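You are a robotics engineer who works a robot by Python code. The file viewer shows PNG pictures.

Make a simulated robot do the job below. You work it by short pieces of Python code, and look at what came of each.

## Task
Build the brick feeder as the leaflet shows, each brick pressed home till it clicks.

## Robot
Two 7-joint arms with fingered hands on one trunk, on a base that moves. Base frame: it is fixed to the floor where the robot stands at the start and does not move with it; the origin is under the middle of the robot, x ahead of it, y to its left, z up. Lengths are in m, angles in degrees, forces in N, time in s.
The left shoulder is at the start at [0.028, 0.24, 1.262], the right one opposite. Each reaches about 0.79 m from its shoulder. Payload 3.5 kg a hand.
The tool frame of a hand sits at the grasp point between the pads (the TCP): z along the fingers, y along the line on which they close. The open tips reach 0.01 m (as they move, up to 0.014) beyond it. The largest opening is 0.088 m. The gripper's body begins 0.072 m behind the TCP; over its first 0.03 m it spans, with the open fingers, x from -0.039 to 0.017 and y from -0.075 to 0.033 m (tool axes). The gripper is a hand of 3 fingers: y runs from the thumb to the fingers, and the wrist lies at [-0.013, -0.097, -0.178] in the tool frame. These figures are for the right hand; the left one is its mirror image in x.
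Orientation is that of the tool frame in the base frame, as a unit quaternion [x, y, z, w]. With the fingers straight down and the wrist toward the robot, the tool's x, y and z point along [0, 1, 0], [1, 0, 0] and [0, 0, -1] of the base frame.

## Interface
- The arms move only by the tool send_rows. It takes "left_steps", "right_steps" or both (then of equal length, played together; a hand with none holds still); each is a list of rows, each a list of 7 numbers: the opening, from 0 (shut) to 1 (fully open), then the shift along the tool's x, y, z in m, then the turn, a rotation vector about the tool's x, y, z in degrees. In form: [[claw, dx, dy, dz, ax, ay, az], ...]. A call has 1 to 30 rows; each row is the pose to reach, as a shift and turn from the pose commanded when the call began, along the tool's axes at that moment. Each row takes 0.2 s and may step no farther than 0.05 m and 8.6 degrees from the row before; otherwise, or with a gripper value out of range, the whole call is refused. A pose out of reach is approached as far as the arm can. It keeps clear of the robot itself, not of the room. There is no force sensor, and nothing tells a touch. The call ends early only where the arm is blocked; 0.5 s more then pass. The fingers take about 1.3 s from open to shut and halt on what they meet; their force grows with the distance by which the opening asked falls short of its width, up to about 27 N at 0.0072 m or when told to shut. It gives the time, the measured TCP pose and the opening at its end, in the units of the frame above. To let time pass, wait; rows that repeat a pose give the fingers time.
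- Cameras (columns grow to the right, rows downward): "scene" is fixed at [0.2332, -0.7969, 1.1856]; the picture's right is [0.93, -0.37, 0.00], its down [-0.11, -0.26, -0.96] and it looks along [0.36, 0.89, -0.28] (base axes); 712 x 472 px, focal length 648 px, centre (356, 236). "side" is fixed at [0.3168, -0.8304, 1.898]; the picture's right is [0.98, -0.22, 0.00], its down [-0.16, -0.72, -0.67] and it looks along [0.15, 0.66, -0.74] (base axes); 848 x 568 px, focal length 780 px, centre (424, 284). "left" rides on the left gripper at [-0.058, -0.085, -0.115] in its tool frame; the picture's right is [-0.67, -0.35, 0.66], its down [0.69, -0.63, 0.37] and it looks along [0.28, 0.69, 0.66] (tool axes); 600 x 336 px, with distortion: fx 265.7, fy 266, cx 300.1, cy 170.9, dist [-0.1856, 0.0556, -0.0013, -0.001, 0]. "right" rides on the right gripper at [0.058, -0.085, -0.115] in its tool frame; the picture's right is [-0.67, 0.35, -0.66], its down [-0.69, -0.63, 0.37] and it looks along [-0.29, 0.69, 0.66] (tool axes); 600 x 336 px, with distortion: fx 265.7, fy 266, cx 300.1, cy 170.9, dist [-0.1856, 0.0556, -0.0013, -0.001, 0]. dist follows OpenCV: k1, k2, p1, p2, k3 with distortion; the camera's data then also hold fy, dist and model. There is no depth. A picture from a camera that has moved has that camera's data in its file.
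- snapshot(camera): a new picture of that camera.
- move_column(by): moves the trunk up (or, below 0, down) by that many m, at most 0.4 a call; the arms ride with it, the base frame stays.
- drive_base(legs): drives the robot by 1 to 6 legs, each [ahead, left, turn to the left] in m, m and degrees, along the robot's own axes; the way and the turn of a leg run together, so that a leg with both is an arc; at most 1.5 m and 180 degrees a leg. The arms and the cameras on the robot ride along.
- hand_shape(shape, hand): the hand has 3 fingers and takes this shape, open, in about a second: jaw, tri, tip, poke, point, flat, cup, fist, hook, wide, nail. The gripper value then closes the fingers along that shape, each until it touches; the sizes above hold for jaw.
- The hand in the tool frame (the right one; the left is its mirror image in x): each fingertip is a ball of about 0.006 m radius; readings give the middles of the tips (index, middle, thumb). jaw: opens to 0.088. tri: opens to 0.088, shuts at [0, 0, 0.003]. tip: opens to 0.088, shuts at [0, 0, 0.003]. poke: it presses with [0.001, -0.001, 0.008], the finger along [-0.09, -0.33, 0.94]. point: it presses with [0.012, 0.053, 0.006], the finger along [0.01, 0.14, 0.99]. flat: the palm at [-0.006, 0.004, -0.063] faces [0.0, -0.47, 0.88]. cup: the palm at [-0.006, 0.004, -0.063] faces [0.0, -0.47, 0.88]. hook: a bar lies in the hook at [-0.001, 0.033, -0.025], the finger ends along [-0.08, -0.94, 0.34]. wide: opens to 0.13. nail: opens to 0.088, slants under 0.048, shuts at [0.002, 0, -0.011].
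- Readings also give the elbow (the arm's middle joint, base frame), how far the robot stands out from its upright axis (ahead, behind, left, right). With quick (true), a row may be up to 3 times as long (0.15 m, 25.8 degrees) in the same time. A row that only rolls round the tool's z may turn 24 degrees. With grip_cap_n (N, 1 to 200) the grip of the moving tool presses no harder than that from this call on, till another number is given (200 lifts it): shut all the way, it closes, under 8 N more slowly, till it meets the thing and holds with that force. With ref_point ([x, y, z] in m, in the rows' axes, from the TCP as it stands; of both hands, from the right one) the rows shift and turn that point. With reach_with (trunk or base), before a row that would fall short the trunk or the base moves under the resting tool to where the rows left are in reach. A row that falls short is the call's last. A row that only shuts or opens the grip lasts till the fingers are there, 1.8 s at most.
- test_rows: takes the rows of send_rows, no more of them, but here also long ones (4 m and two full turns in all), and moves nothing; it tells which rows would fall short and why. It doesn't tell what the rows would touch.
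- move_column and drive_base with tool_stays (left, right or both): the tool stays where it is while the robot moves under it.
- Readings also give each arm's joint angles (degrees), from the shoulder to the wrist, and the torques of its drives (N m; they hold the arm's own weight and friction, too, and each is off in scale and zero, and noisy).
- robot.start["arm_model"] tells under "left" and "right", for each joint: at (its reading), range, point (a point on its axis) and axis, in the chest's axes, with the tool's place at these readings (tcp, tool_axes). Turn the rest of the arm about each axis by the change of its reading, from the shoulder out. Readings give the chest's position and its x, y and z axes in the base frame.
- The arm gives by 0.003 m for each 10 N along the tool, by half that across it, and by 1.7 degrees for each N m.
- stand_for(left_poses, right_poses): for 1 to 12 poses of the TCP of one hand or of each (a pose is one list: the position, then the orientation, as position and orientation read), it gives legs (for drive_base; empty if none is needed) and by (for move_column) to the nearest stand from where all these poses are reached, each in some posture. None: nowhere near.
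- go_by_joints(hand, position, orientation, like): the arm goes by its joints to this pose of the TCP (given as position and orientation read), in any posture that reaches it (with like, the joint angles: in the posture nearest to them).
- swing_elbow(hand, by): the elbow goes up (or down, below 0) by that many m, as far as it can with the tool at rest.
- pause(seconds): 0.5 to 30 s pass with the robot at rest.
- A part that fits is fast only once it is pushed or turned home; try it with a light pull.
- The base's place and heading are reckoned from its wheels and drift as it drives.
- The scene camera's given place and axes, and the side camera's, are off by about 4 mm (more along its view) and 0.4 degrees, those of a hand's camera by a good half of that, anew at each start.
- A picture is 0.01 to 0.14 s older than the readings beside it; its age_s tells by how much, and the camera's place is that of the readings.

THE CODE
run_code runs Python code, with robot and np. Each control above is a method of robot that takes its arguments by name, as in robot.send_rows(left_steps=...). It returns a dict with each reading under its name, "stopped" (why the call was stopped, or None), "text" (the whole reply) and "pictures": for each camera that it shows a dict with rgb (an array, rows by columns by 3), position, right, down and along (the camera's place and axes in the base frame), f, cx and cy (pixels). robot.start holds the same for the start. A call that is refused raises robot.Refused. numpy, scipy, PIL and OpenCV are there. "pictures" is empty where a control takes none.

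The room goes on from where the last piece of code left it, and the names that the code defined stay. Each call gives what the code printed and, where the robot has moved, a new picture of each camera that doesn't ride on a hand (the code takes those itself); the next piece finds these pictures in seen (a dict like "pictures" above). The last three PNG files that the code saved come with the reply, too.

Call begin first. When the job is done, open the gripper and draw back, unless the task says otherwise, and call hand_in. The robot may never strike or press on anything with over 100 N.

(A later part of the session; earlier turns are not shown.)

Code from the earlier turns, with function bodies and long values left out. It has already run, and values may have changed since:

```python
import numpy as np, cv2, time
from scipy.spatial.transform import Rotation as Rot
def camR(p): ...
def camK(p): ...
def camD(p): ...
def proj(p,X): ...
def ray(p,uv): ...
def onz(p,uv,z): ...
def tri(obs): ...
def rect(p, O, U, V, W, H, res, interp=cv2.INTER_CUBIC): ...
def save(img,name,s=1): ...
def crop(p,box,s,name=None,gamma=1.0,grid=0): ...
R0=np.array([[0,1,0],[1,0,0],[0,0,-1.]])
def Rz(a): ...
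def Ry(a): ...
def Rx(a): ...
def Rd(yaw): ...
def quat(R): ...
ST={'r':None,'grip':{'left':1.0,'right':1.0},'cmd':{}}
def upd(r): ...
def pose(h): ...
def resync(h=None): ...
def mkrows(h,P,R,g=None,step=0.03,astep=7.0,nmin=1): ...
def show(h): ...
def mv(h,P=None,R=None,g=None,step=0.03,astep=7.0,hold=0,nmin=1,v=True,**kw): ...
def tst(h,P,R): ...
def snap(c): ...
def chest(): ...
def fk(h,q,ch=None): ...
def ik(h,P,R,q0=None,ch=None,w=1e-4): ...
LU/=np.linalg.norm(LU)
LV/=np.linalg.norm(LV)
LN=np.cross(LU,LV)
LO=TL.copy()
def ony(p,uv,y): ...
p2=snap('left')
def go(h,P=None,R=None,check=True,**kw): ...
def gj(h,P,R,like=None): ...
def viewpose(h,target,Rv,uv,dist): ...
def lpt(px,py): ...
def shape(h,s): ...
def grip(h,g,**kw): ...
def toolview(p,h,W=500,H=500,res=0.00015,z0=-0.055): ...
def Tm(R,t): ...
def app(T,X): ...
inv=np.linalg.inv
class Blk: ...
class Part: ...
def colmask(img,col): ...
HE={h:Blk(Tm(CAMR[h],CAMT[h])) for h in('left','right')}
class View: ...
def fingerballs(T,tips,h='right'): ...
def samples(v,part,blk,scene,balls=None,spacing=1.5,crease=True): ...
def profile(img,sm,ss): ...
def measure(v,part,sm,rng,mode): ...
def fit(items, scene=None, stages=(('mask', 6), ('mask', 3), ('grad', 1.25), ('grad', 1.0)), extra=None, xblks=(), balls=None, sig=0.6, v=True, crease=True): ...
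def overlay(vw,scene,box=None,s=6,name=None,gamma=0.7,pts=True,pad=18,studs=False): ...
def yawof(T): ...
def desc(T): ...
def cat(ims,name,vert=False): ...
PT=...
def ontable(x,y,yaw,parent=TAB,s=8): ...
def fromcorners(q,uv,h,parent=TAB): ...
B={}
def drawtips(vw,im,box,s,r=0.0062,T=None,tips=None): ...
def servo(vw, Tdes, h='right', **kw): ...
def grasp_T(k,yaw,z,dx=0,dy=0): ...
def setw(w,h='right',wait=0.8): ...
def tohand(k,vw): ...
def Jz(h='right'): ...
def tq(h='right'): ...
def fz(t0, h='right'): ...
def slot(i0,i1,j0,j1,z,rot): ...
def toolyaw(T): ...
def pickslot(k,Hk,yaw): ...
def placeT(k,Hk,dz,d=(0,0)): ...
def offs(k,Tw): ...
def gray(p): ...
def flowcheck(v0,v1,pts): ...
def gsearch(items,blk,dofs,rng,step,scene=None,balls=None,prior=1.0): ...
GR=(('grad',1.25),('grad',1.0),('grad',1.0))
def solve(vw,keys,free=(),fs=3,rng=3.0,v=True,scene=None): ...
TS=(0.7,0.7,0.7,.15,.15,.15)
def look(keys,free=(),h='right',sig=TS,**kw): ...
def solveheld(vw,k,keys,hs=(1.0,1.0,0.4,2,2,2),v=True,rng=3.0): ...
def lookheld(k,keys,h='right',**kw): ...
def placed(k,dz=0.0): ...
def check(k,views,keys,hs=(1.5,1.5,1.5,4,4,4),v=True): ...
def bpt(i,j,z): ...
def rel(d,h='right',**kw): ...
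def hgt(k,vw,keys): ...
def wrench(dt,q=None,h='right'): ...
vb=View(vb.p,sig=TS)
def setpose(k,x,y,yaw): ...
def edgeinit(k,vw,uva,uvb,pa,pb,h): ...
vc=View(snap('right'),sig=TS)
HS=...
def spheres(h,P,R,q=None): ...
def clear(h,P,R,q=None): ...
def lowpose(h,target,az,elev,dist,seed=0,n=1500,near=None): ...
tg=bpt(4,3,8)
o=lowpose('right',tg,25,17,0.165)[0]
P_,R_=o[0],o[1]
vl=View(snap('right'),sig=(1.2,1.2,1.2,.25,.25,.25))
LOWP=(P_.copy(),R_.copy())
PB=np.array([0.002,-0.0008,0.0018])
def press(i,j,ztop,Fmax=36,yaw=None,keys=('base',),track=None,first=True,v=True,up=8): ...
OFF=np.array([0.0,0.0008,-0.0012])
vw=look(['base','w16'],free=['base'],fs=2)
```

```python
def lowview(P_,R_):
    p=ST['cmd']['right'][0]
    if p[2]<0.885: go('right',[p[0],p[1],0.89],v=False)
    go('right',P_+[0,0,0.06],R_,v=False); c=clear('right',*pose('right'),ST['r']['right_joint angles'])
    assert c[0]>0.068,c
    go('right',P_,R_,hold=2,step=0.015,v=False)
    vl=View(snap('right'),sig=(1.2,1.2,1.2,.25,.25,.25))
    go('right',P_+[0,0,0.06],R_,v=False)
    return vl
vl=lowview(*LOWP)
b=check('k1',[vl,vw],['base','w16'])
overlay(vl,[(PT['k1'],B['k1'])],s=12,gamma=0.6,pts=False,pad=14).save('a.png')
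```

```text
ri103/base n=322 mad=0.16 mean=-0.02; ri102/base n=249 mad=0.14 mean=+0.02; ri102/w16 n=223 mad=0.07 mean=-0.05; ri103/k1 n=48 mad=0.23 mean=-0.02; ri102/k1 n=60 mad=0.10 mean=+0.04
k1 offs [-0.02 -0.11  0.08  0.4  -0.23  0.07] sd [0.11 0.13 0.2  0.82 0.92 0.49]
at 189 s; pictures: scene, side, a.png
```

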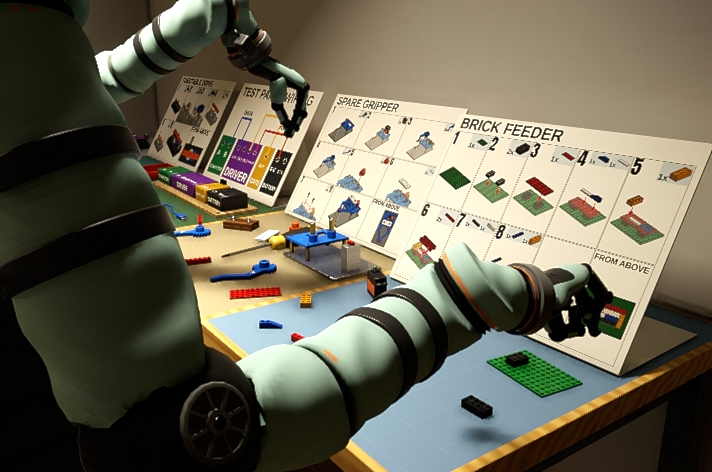

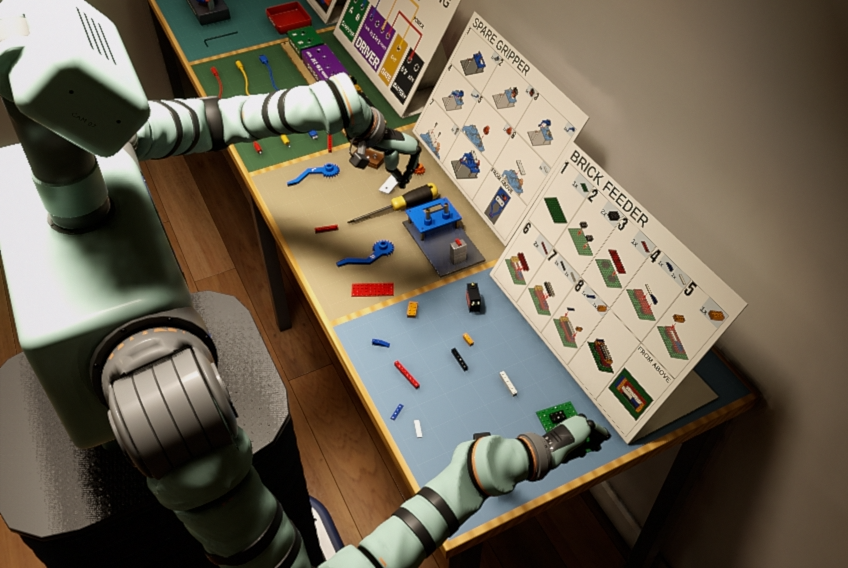

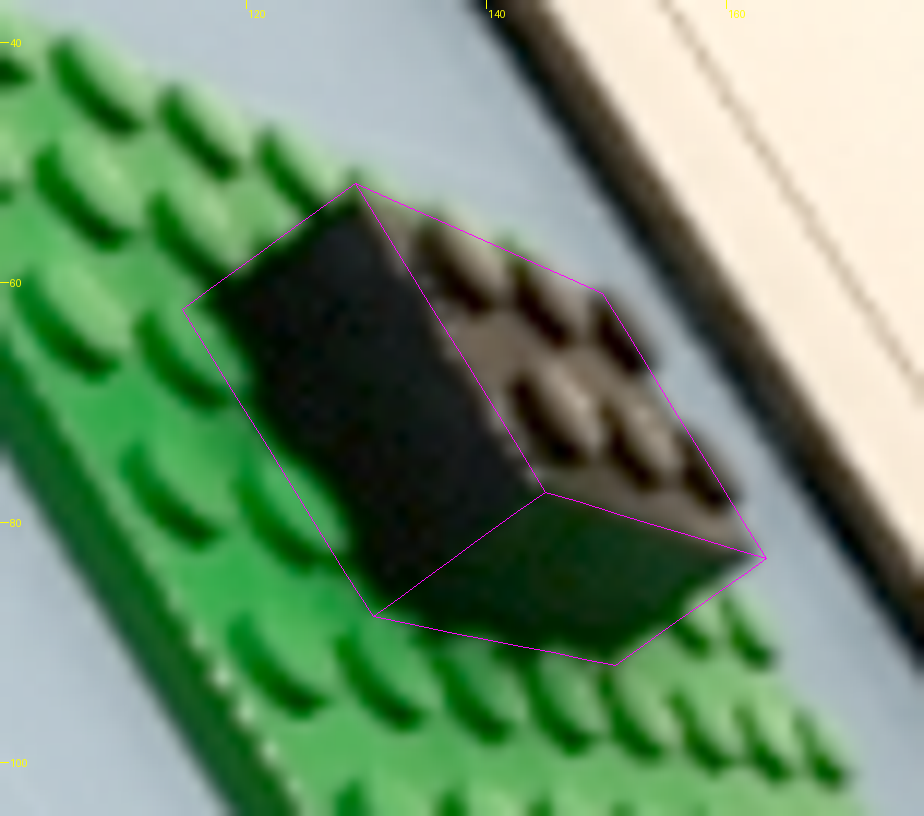

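```python
go('right',(0.60,-0.24,0.93),Rd(14),v=False)
shape('right','tri'); setw(0.03)
SV=[]
for P_,yaw in [((0.50,-0.20,0.89),30),((0.52,-0.06,0.90),45),((0.60,-0.10,0.89),20)]:
    go('right',P_,Rd(yaw),hold=1); SV.append(View(snap('right'),sig=TS))
for v_,n in zip(SV,'abc'): crop(v_.p,(0,0,400,336),4,n+'.png',grid=20,gamma=0.85)
```

```text
grip right 0.0276 [[0.0064, 0.021, 0.0041], [-0.0076, 0.0205, 0.0037], [0.0002, -0.0222, 0.0034]] None
0.0304 [[0.0064, 0.021, 0.0041], [-0.0076, 0.0205, 0.0037], [0.0003, -0.0215, 0.0021]]
right pos [ 0.4991 -0.2015  0.8918] err mm [-0.9 -1.5  1.8] rot err [-0.07 -0.35 -0.1 ] w 0.0305 q [5.7, 23.2, -24.7, 123.2, 39.4, -94.7, 49.1] stopped None
right pos [ 0.5189 -0.0623  0.9033] err mm [-1.1 -2.3  3.3] rot err [ 0.06 -0.15 -0.13] w 0.0305 q [24.3, 11.3, -33.5, 104.6, 41.6, -93.5, 43.1] stopped None
right pos [ 0.5987 -0.1009  0.8909] err mm [-1.3 -0.9  0.9] rot err [-0.13 -0.19  0.11] w 0.0305 q [28.5, 11.4, -28.6, 93.9, 31.4, -93.0, 60.4] stopped None
at 198 s; pictures: scene, side, a.png, b.png, c.png
```

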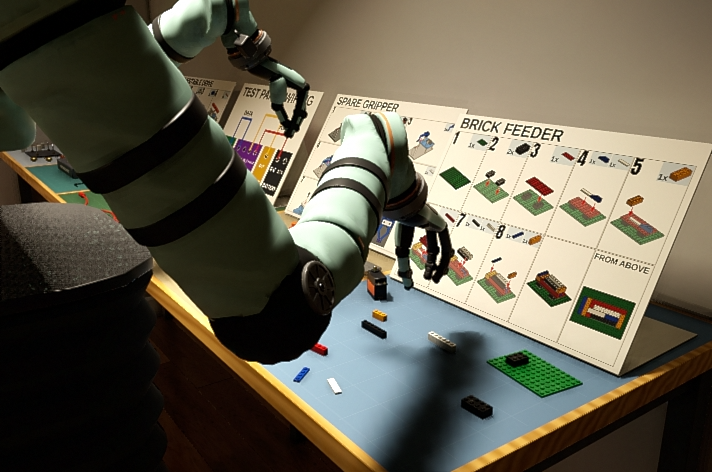

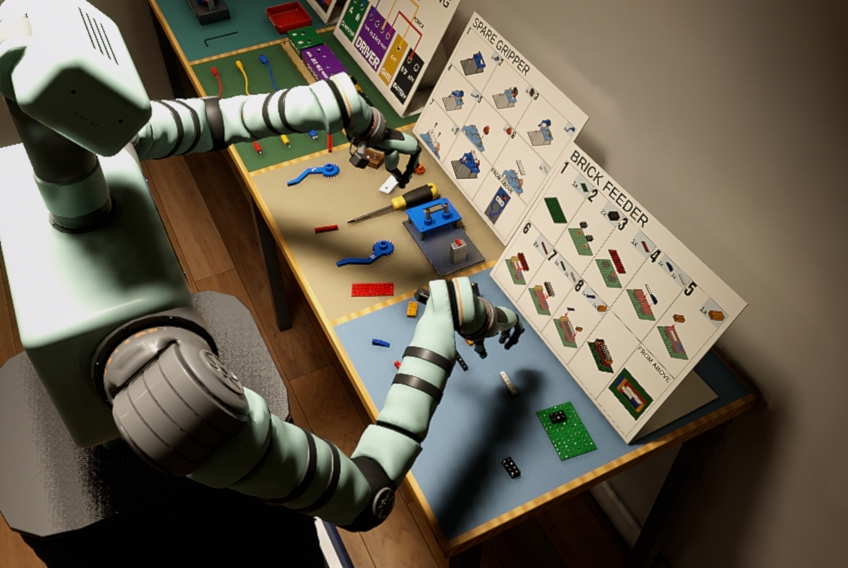

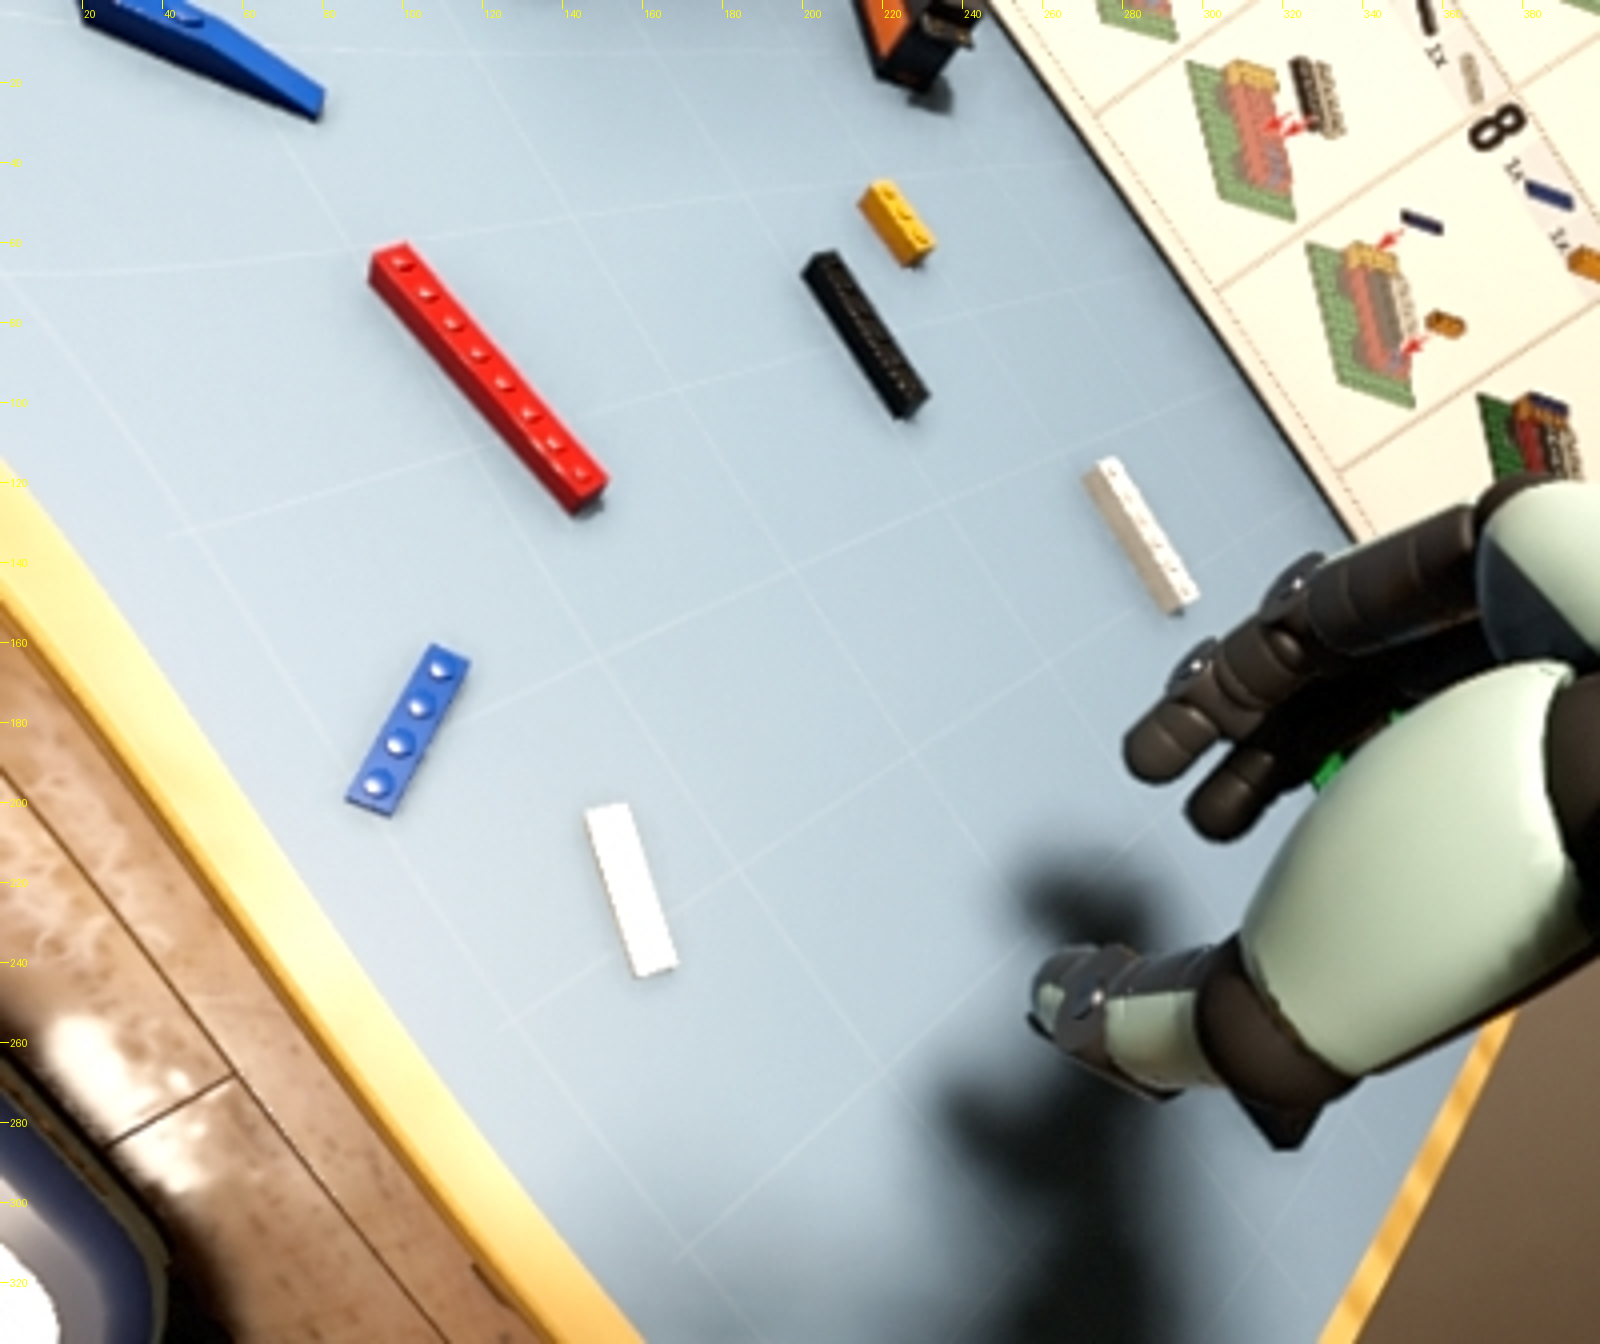

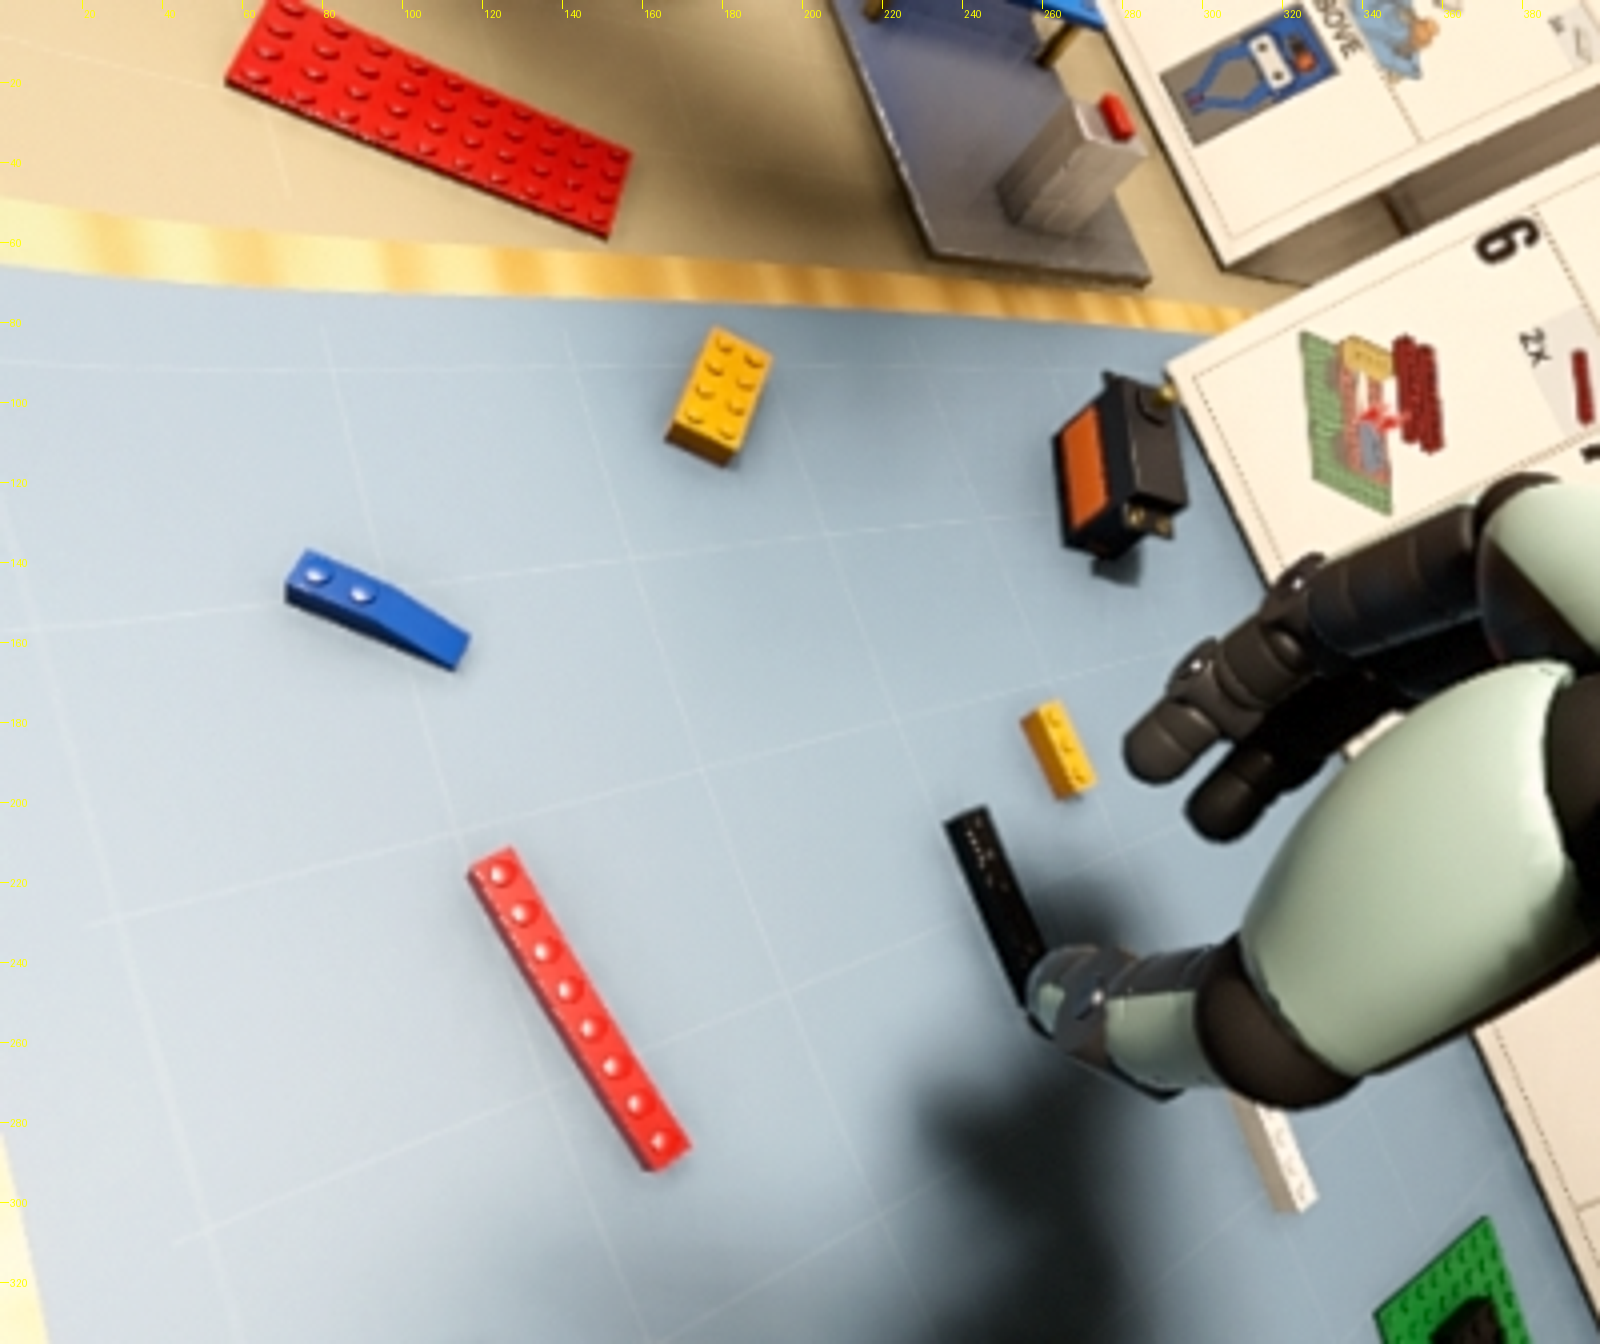

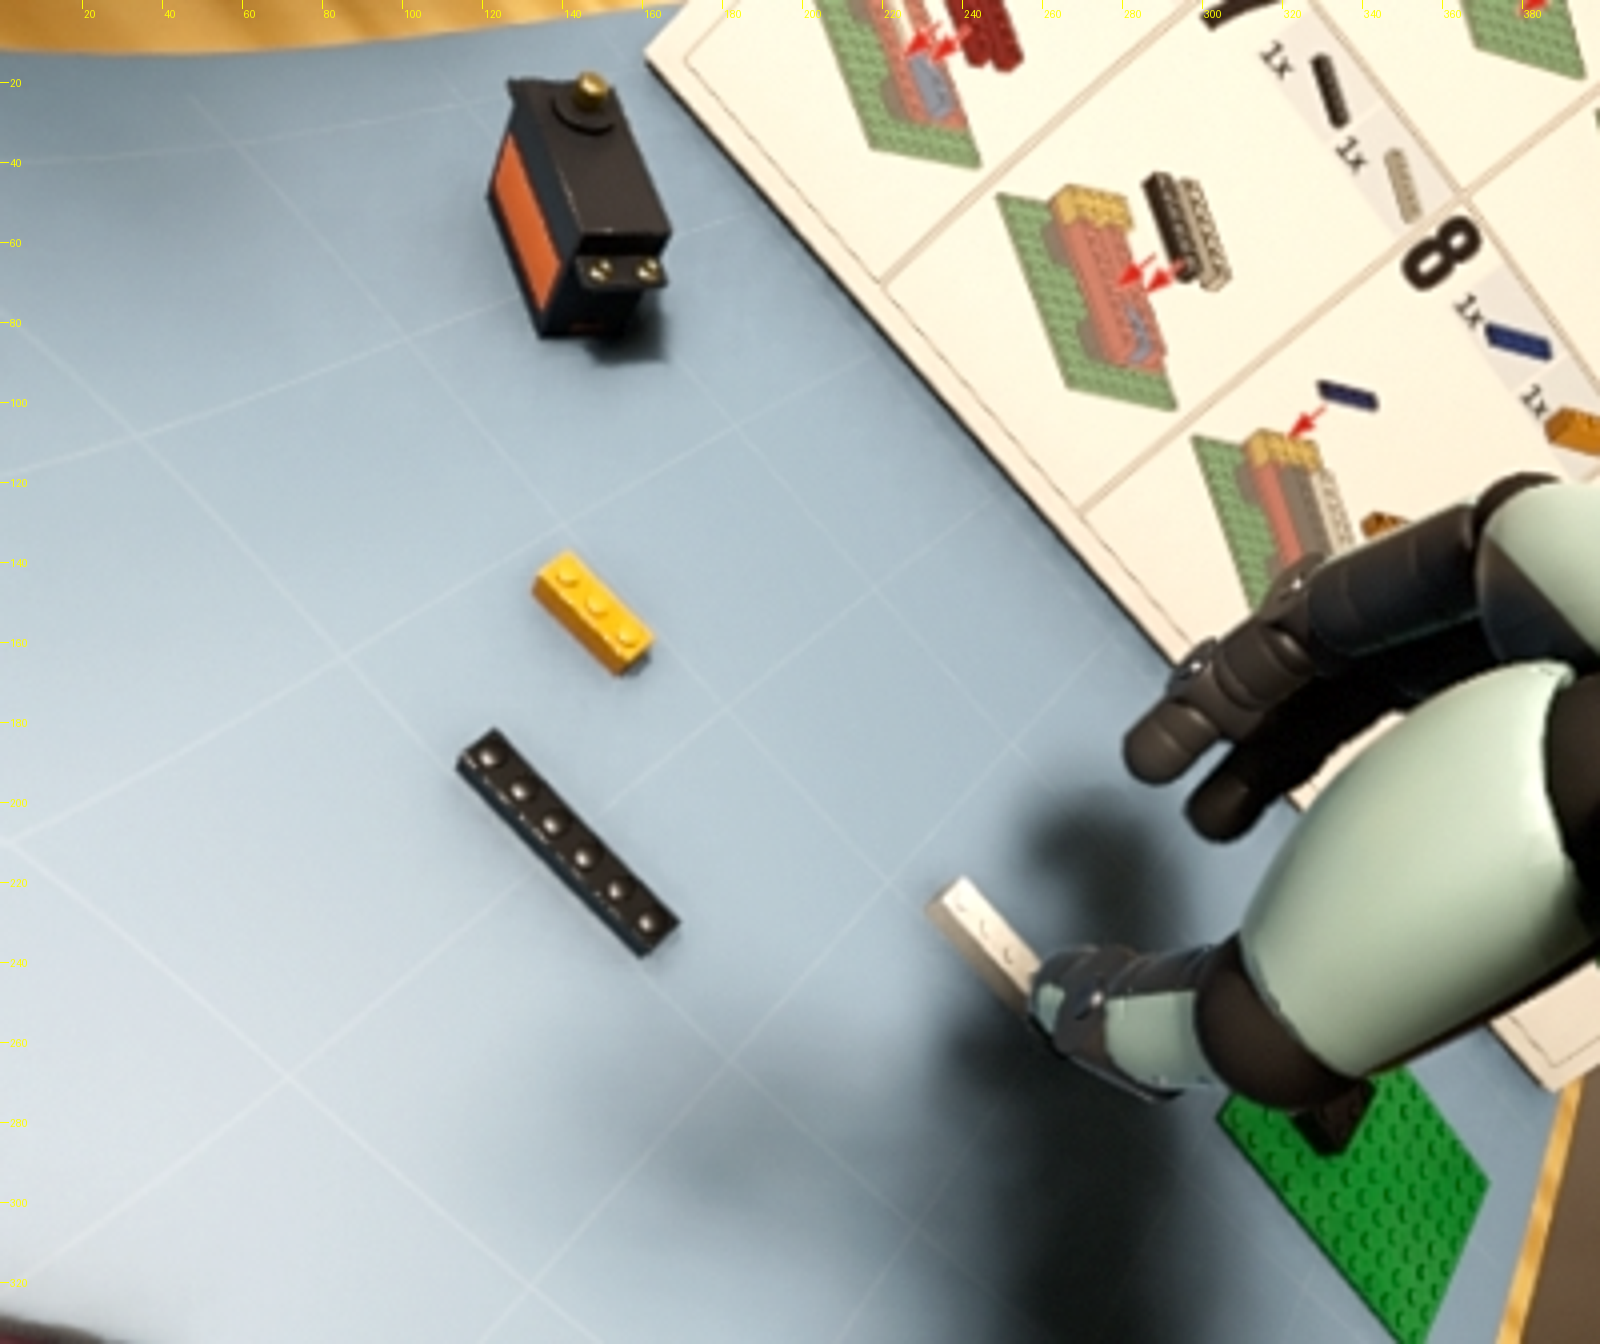

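```python
def init2(k,vw,uva,uvb,h=None):
    # pixel of first and last stud top (towards +x of the part)
    pt=PT[k]; h=pt.h+0.0012 if h is None else h; L=(pt.nx-1)*0.004
    B[k]=ontable(0,0,0); B[k].sig[:]=0; edgeinit(k,vw,uva,uvb,(-L,0),(L,0),h)
a,b_,c_=SV
init2('r1',a,(100,65),(145.5,118)); init2('bp',a,(110,166),(94,195)); init2('tile',a,(152.5,206),(162,237),0.0032)
init2('k16',c_,(122.5,188),(162.5,230)); init2('o13',c_,(142,143),(157,158))
init2('o24',b_,(185,87),(177.5,105.5))
B['slope']=ontable(0,0,0); B['slope'].sig[:]=0; edgeinit('slope',b_,(79.5,143),(90,147.5),(0.012,0),(0.004,0),0.0108)
B['rp']=ontable(0,0,0); B['rp'].sig[:]=0; edgeinit('rp',b_,(55.5,19),(151,57),(-0.04,-0.016),(0.04,-0.016),0.0032)
solve(a,['r1','bp','tile','k16','o13','w16'],free=['r1','bp','tile','k16','o13'],fs=2)
solve(b_,['r1','k16','o13','o24','slope','rp','w16'],free=['o24','slope','rp'],fs=2)
ks=['r1','bp','tile','k16','o13','o24','slope','rp']
for k in ks: B[k].sig=np.array([2,2,0,0,0,2.])
gsearch([(c_,PT[k],B[k]) for k in ('k16','o13','w16')],c_.tool,[0,1,2],[3]*3,[.3]*3)
fit([(v_,PT[k],B[k]) for v_ in SV for k in ks+['w16']],stages=GR)
for k in ks: B[k].bake(); B[k].sig[:]=0; print(k,desc(B[k].W()))
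cat([overlay(b_,[(PT[k],B[k])],s=7,pad=8) for k in ('slope','o24','rp')],'a.png')
cat([overlay(a,[(PT[k],B[k])],s=7,pad=8) for k in ('r1','bp','tile','k16','o13')],'b.png')
```

```text
ri104/r1 n=163 mad=0.10 mean=+0.01; ri104/bp n=52 mad=0.22 mean=-0.22; ri104/tile n=84 mad=0.26 mean=+0.00; ri104/k16 n=76 mad=0.10 mean=+0.07; ri104/o13 n=35 mad=0.14 mean=+0.05; ri104/w16 n=66 mad=0.22 mean=+0.13
tool xyz mm [ 499.07 -201.61  891.86] rpy [179.82   0.21 119.92] corr [-0.03 -0.11  0.06 -0.02  0.09  0.02]
r1 world xyz mm [461.48 -62.18 799.32] rpy [  0.     0.   -65.15] | in tool xyz mm [139.95  36.66  92.14] rpy [  -0.2    -0.2  -174.93]
bp world xyz mm [ 430.98 -130.23  799.32] rpy [   0.      0.   -130.03] | in tool xyz mm [ 96.18 -23.71  92.11] rpy [  -0.26    0.1  -110.06]
tile world xyz mm [ 458.49 -169.13  799.32] rpy [  0.     0.   -93.12] | in tool xyz mm [ 48.74 -19.26  92.3 ] rpy [  -0.27   -0.08 -146.96]
k16 world xyz mm [557.75 -50.24 799.32] rpy [  0.     0.   -75.41] | in tool xyz mm [102.28 126.06  92.56] rpy [  -0.23   -0.16 -164.68]
o13 world xyz mm [582.93 -11.58 799.32] rpy [  0.     0.   -71.58] | in tool xyz mm [123.23 167.17  92.62] rpy [  -0.22   -0.17 -168.51]
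ri105/r1 n=165 mad=0.06 mean=-0.05; ri105/k16 n=71 mad=0.06 mean=+0.02; ri105/o13 n=39 mad=0.17 mean=+0.06; ri105/o24 n=56 mad=0.16 mean=+0.13; ri105/slope n=88 mad=0.10 mean=+0.02; ri105/rp n=184 mad=0.09 mean=+0.02
tool xyz mm [519.43 -62.48 902.83] rpy [179.92  -0.06 134.89] corr [ 0.53 -0.18 -0.47  0.03  0.14  0.03]
o24 world xyz mm [500.66  78.14 799.32] rpy [   0.      0.   -109.99] | in tool xyz mm [112.76  85.81 103.74] rpy [   0.02    0.09 -115.12]
slope world xyz mm [430.52  14.8  799.32] rpy [  0.     0.   157.51] | in tool xyz mm [117.39  -8.59 103.62] rpy [  0.09  -0.02 -22.62]
rp world xyz mm [438.66 145.43 799.32] rpy [  0.     0.   -10.47] | in tool xyz mm [204.19  89.38 103.84] rpy [ -0.1    0.   145.36]
ri104/r1 n=162 mad=0.10 mean=+0.00; ri104/bp n=52 mad=0.24 mean=-0.24; ri104/tile n=84 mad=0.26 mean=-0.00; ri104/k16 n=76 mad=0.11 mean=+0.08; ri104/o13 n=35 mad=0.17 mean=-0.02; ri104/slope n=91 mad=0.17 mean=-0.09; ri104/w16 n=65 mad=0.20 mean=+0.12; ri105/r1 n=165 mad=0.06 mean=-0.05; ri105/k16 n=71 mad=0.05 mean=+0.03; ri105/o13 n=39 mad=0.12 mean=+0.09; ri105/o24 n=56 mad=0.16 mean=+0.12; ri105/slope n=88 mad=0.11 mean=+0.01; ri105/rp n=184 mad=0.08 mean=+0.01; ri106/k16 n=128 mad=0.06 mean=+0.05; ri106/o13 n=62 mad=0.09 mean=-0.07; ri106/w16 n=59 mad=0.10 mean=-0.04
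r1 xyz mm [461.25 -62.14 799.32] rpy [  0.     0.   -65.19]
bp xyz mm [ 430.78 -130.27  799.32] rpy [   0.      0.   -129.93]
tile xyz mm [ 458.33 -169.19  799.32] rpy [  0.     0.   -93.08]
k16 xyz mm [557.6  -50.12 799.32] rpy [  0.     0.   -75.26]
o13 xyz mm [582.92 -11.33 799.32] rpy [  0.     0.   -71.62]
o24 xyz mm [500.59  78.22 799.32] rpy [   0.    0. -110.]
slope xyz mm [430.42  14.84 799.32] rpy [  0.     0.   157.57]
rp xyz mm [438.6  145.52 799.32] rpy [  0.     0.   -10.47]
at 198 s; pictures: a.png, b.png
```

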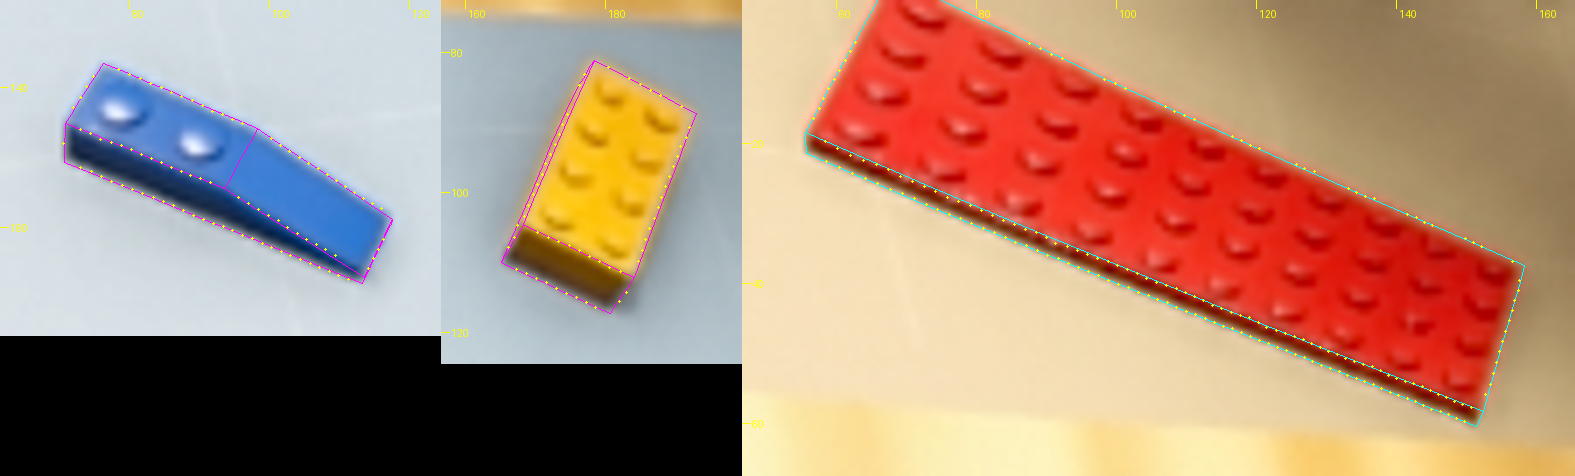

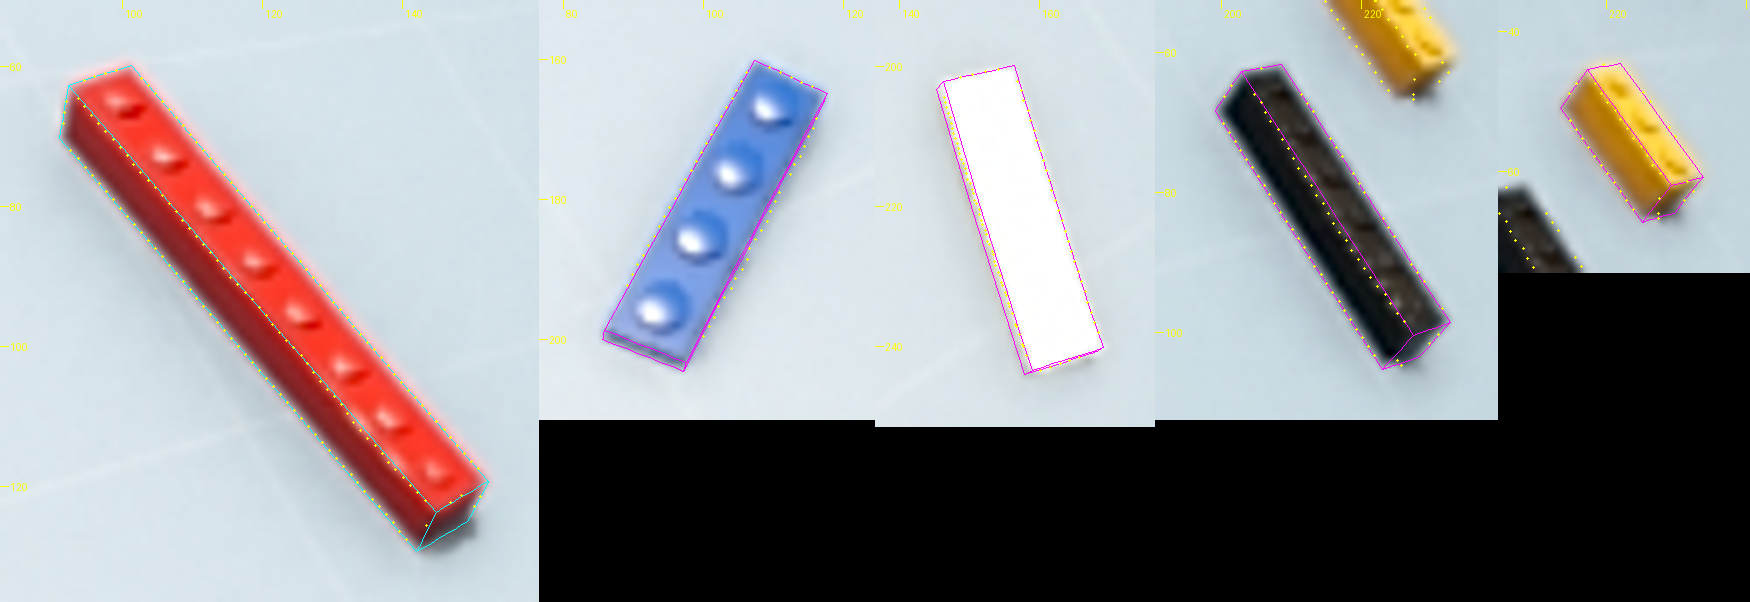

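```python
print(onz(p2,[(358,234),(440,150),(418,222)],0.808))
go('right',(0.54,-0.22,1.0),Rd(14))
def drive(legs):
    r=upd(robot.drive_base(legs=legs)); resync(); print(r['stopped'],r['robot x, y, heading'],r['right_position'],r['left_position']); return r
r=drive([[0,0.78,0]])
```

```text
[[0.3134 0.7177 0.808 ]
 [0.4253 0.6032 0.808 ]
 [0.3296 0.6323 0.808 ]]
right pos [ 0.5377 -0.222   1.0021] err mm [-2.3 -2.   2.1] rot err [ 0.11 -0.23  0.06] w 0.0305 q [17.9, 13.8, -12.0, 129.7, 54.5, -133.4, 72.1] stopped None
None [-0.0991, 0.5981, 14.6] [0.3484, 0.5245, 1.0015] [0.311, 0.8961, 1.05]
at 204 s; pictures: scene, side
```

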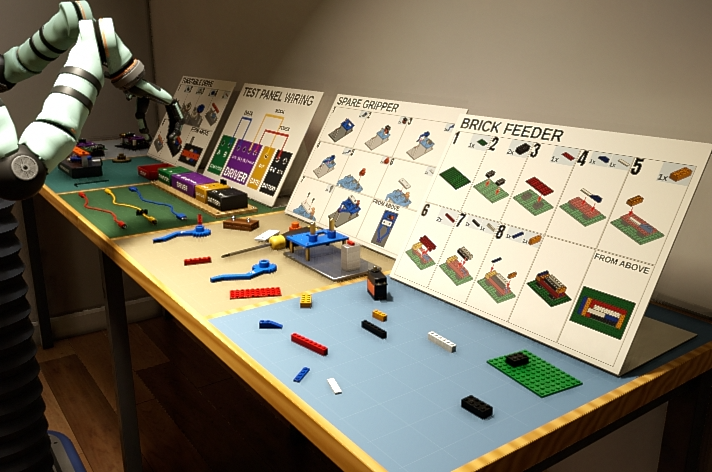

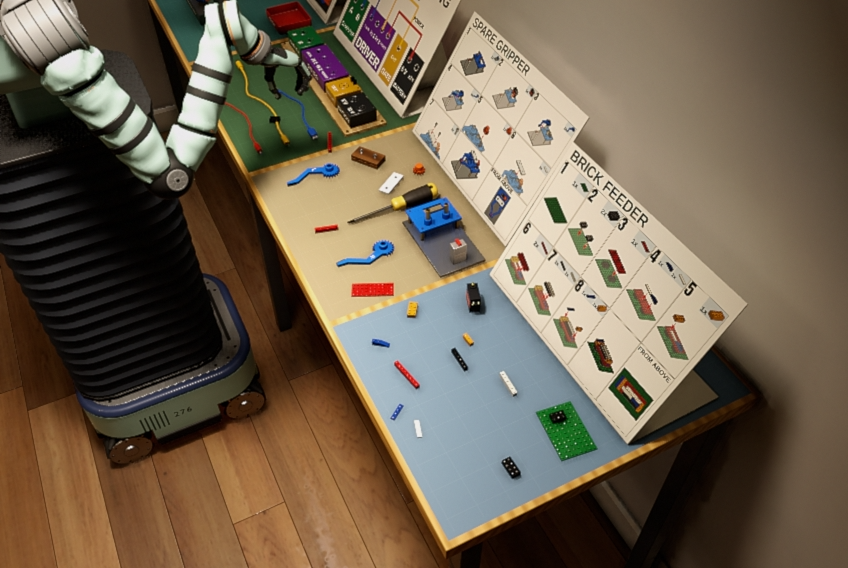

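```python
go('right',(0.325,0.67,0.86),Rd(20),hold=1); ka=View(snap('right'),sig=TS)
go('right',(0.345,0.71,0.86),Rd(80),hold=1); kb=View(snap('right'),sig=TS)
crop(ka.p,(60,40,340,336),5,'a.png',grid=20,gamma=0.7); crop(kb.p,(60,40,340,336),5,'b.png',grid=20,gamma=0.7)
```

```text
right pos [0.3247 0.6692 0.861 ] err mm [-0.3 -0.8  1. ] rot err [0.07 0.09 0.2 ] w 0.0305 q [23.1, 12.9, -42.9, 101.7, 26.5, -95.9, 75.1] stopped None
right pos [0.3413 0.712  0.8596] err mm [-3.7  2.  -0.4] rot err [-0.36 -0.2   0.24] w 0.0305 q [44.1, 25.5, -55.0, 84.8, 71.7, -61.4, 4.6] stopped None
at 209 s; pictures: scene, side, a.png, b.png
```

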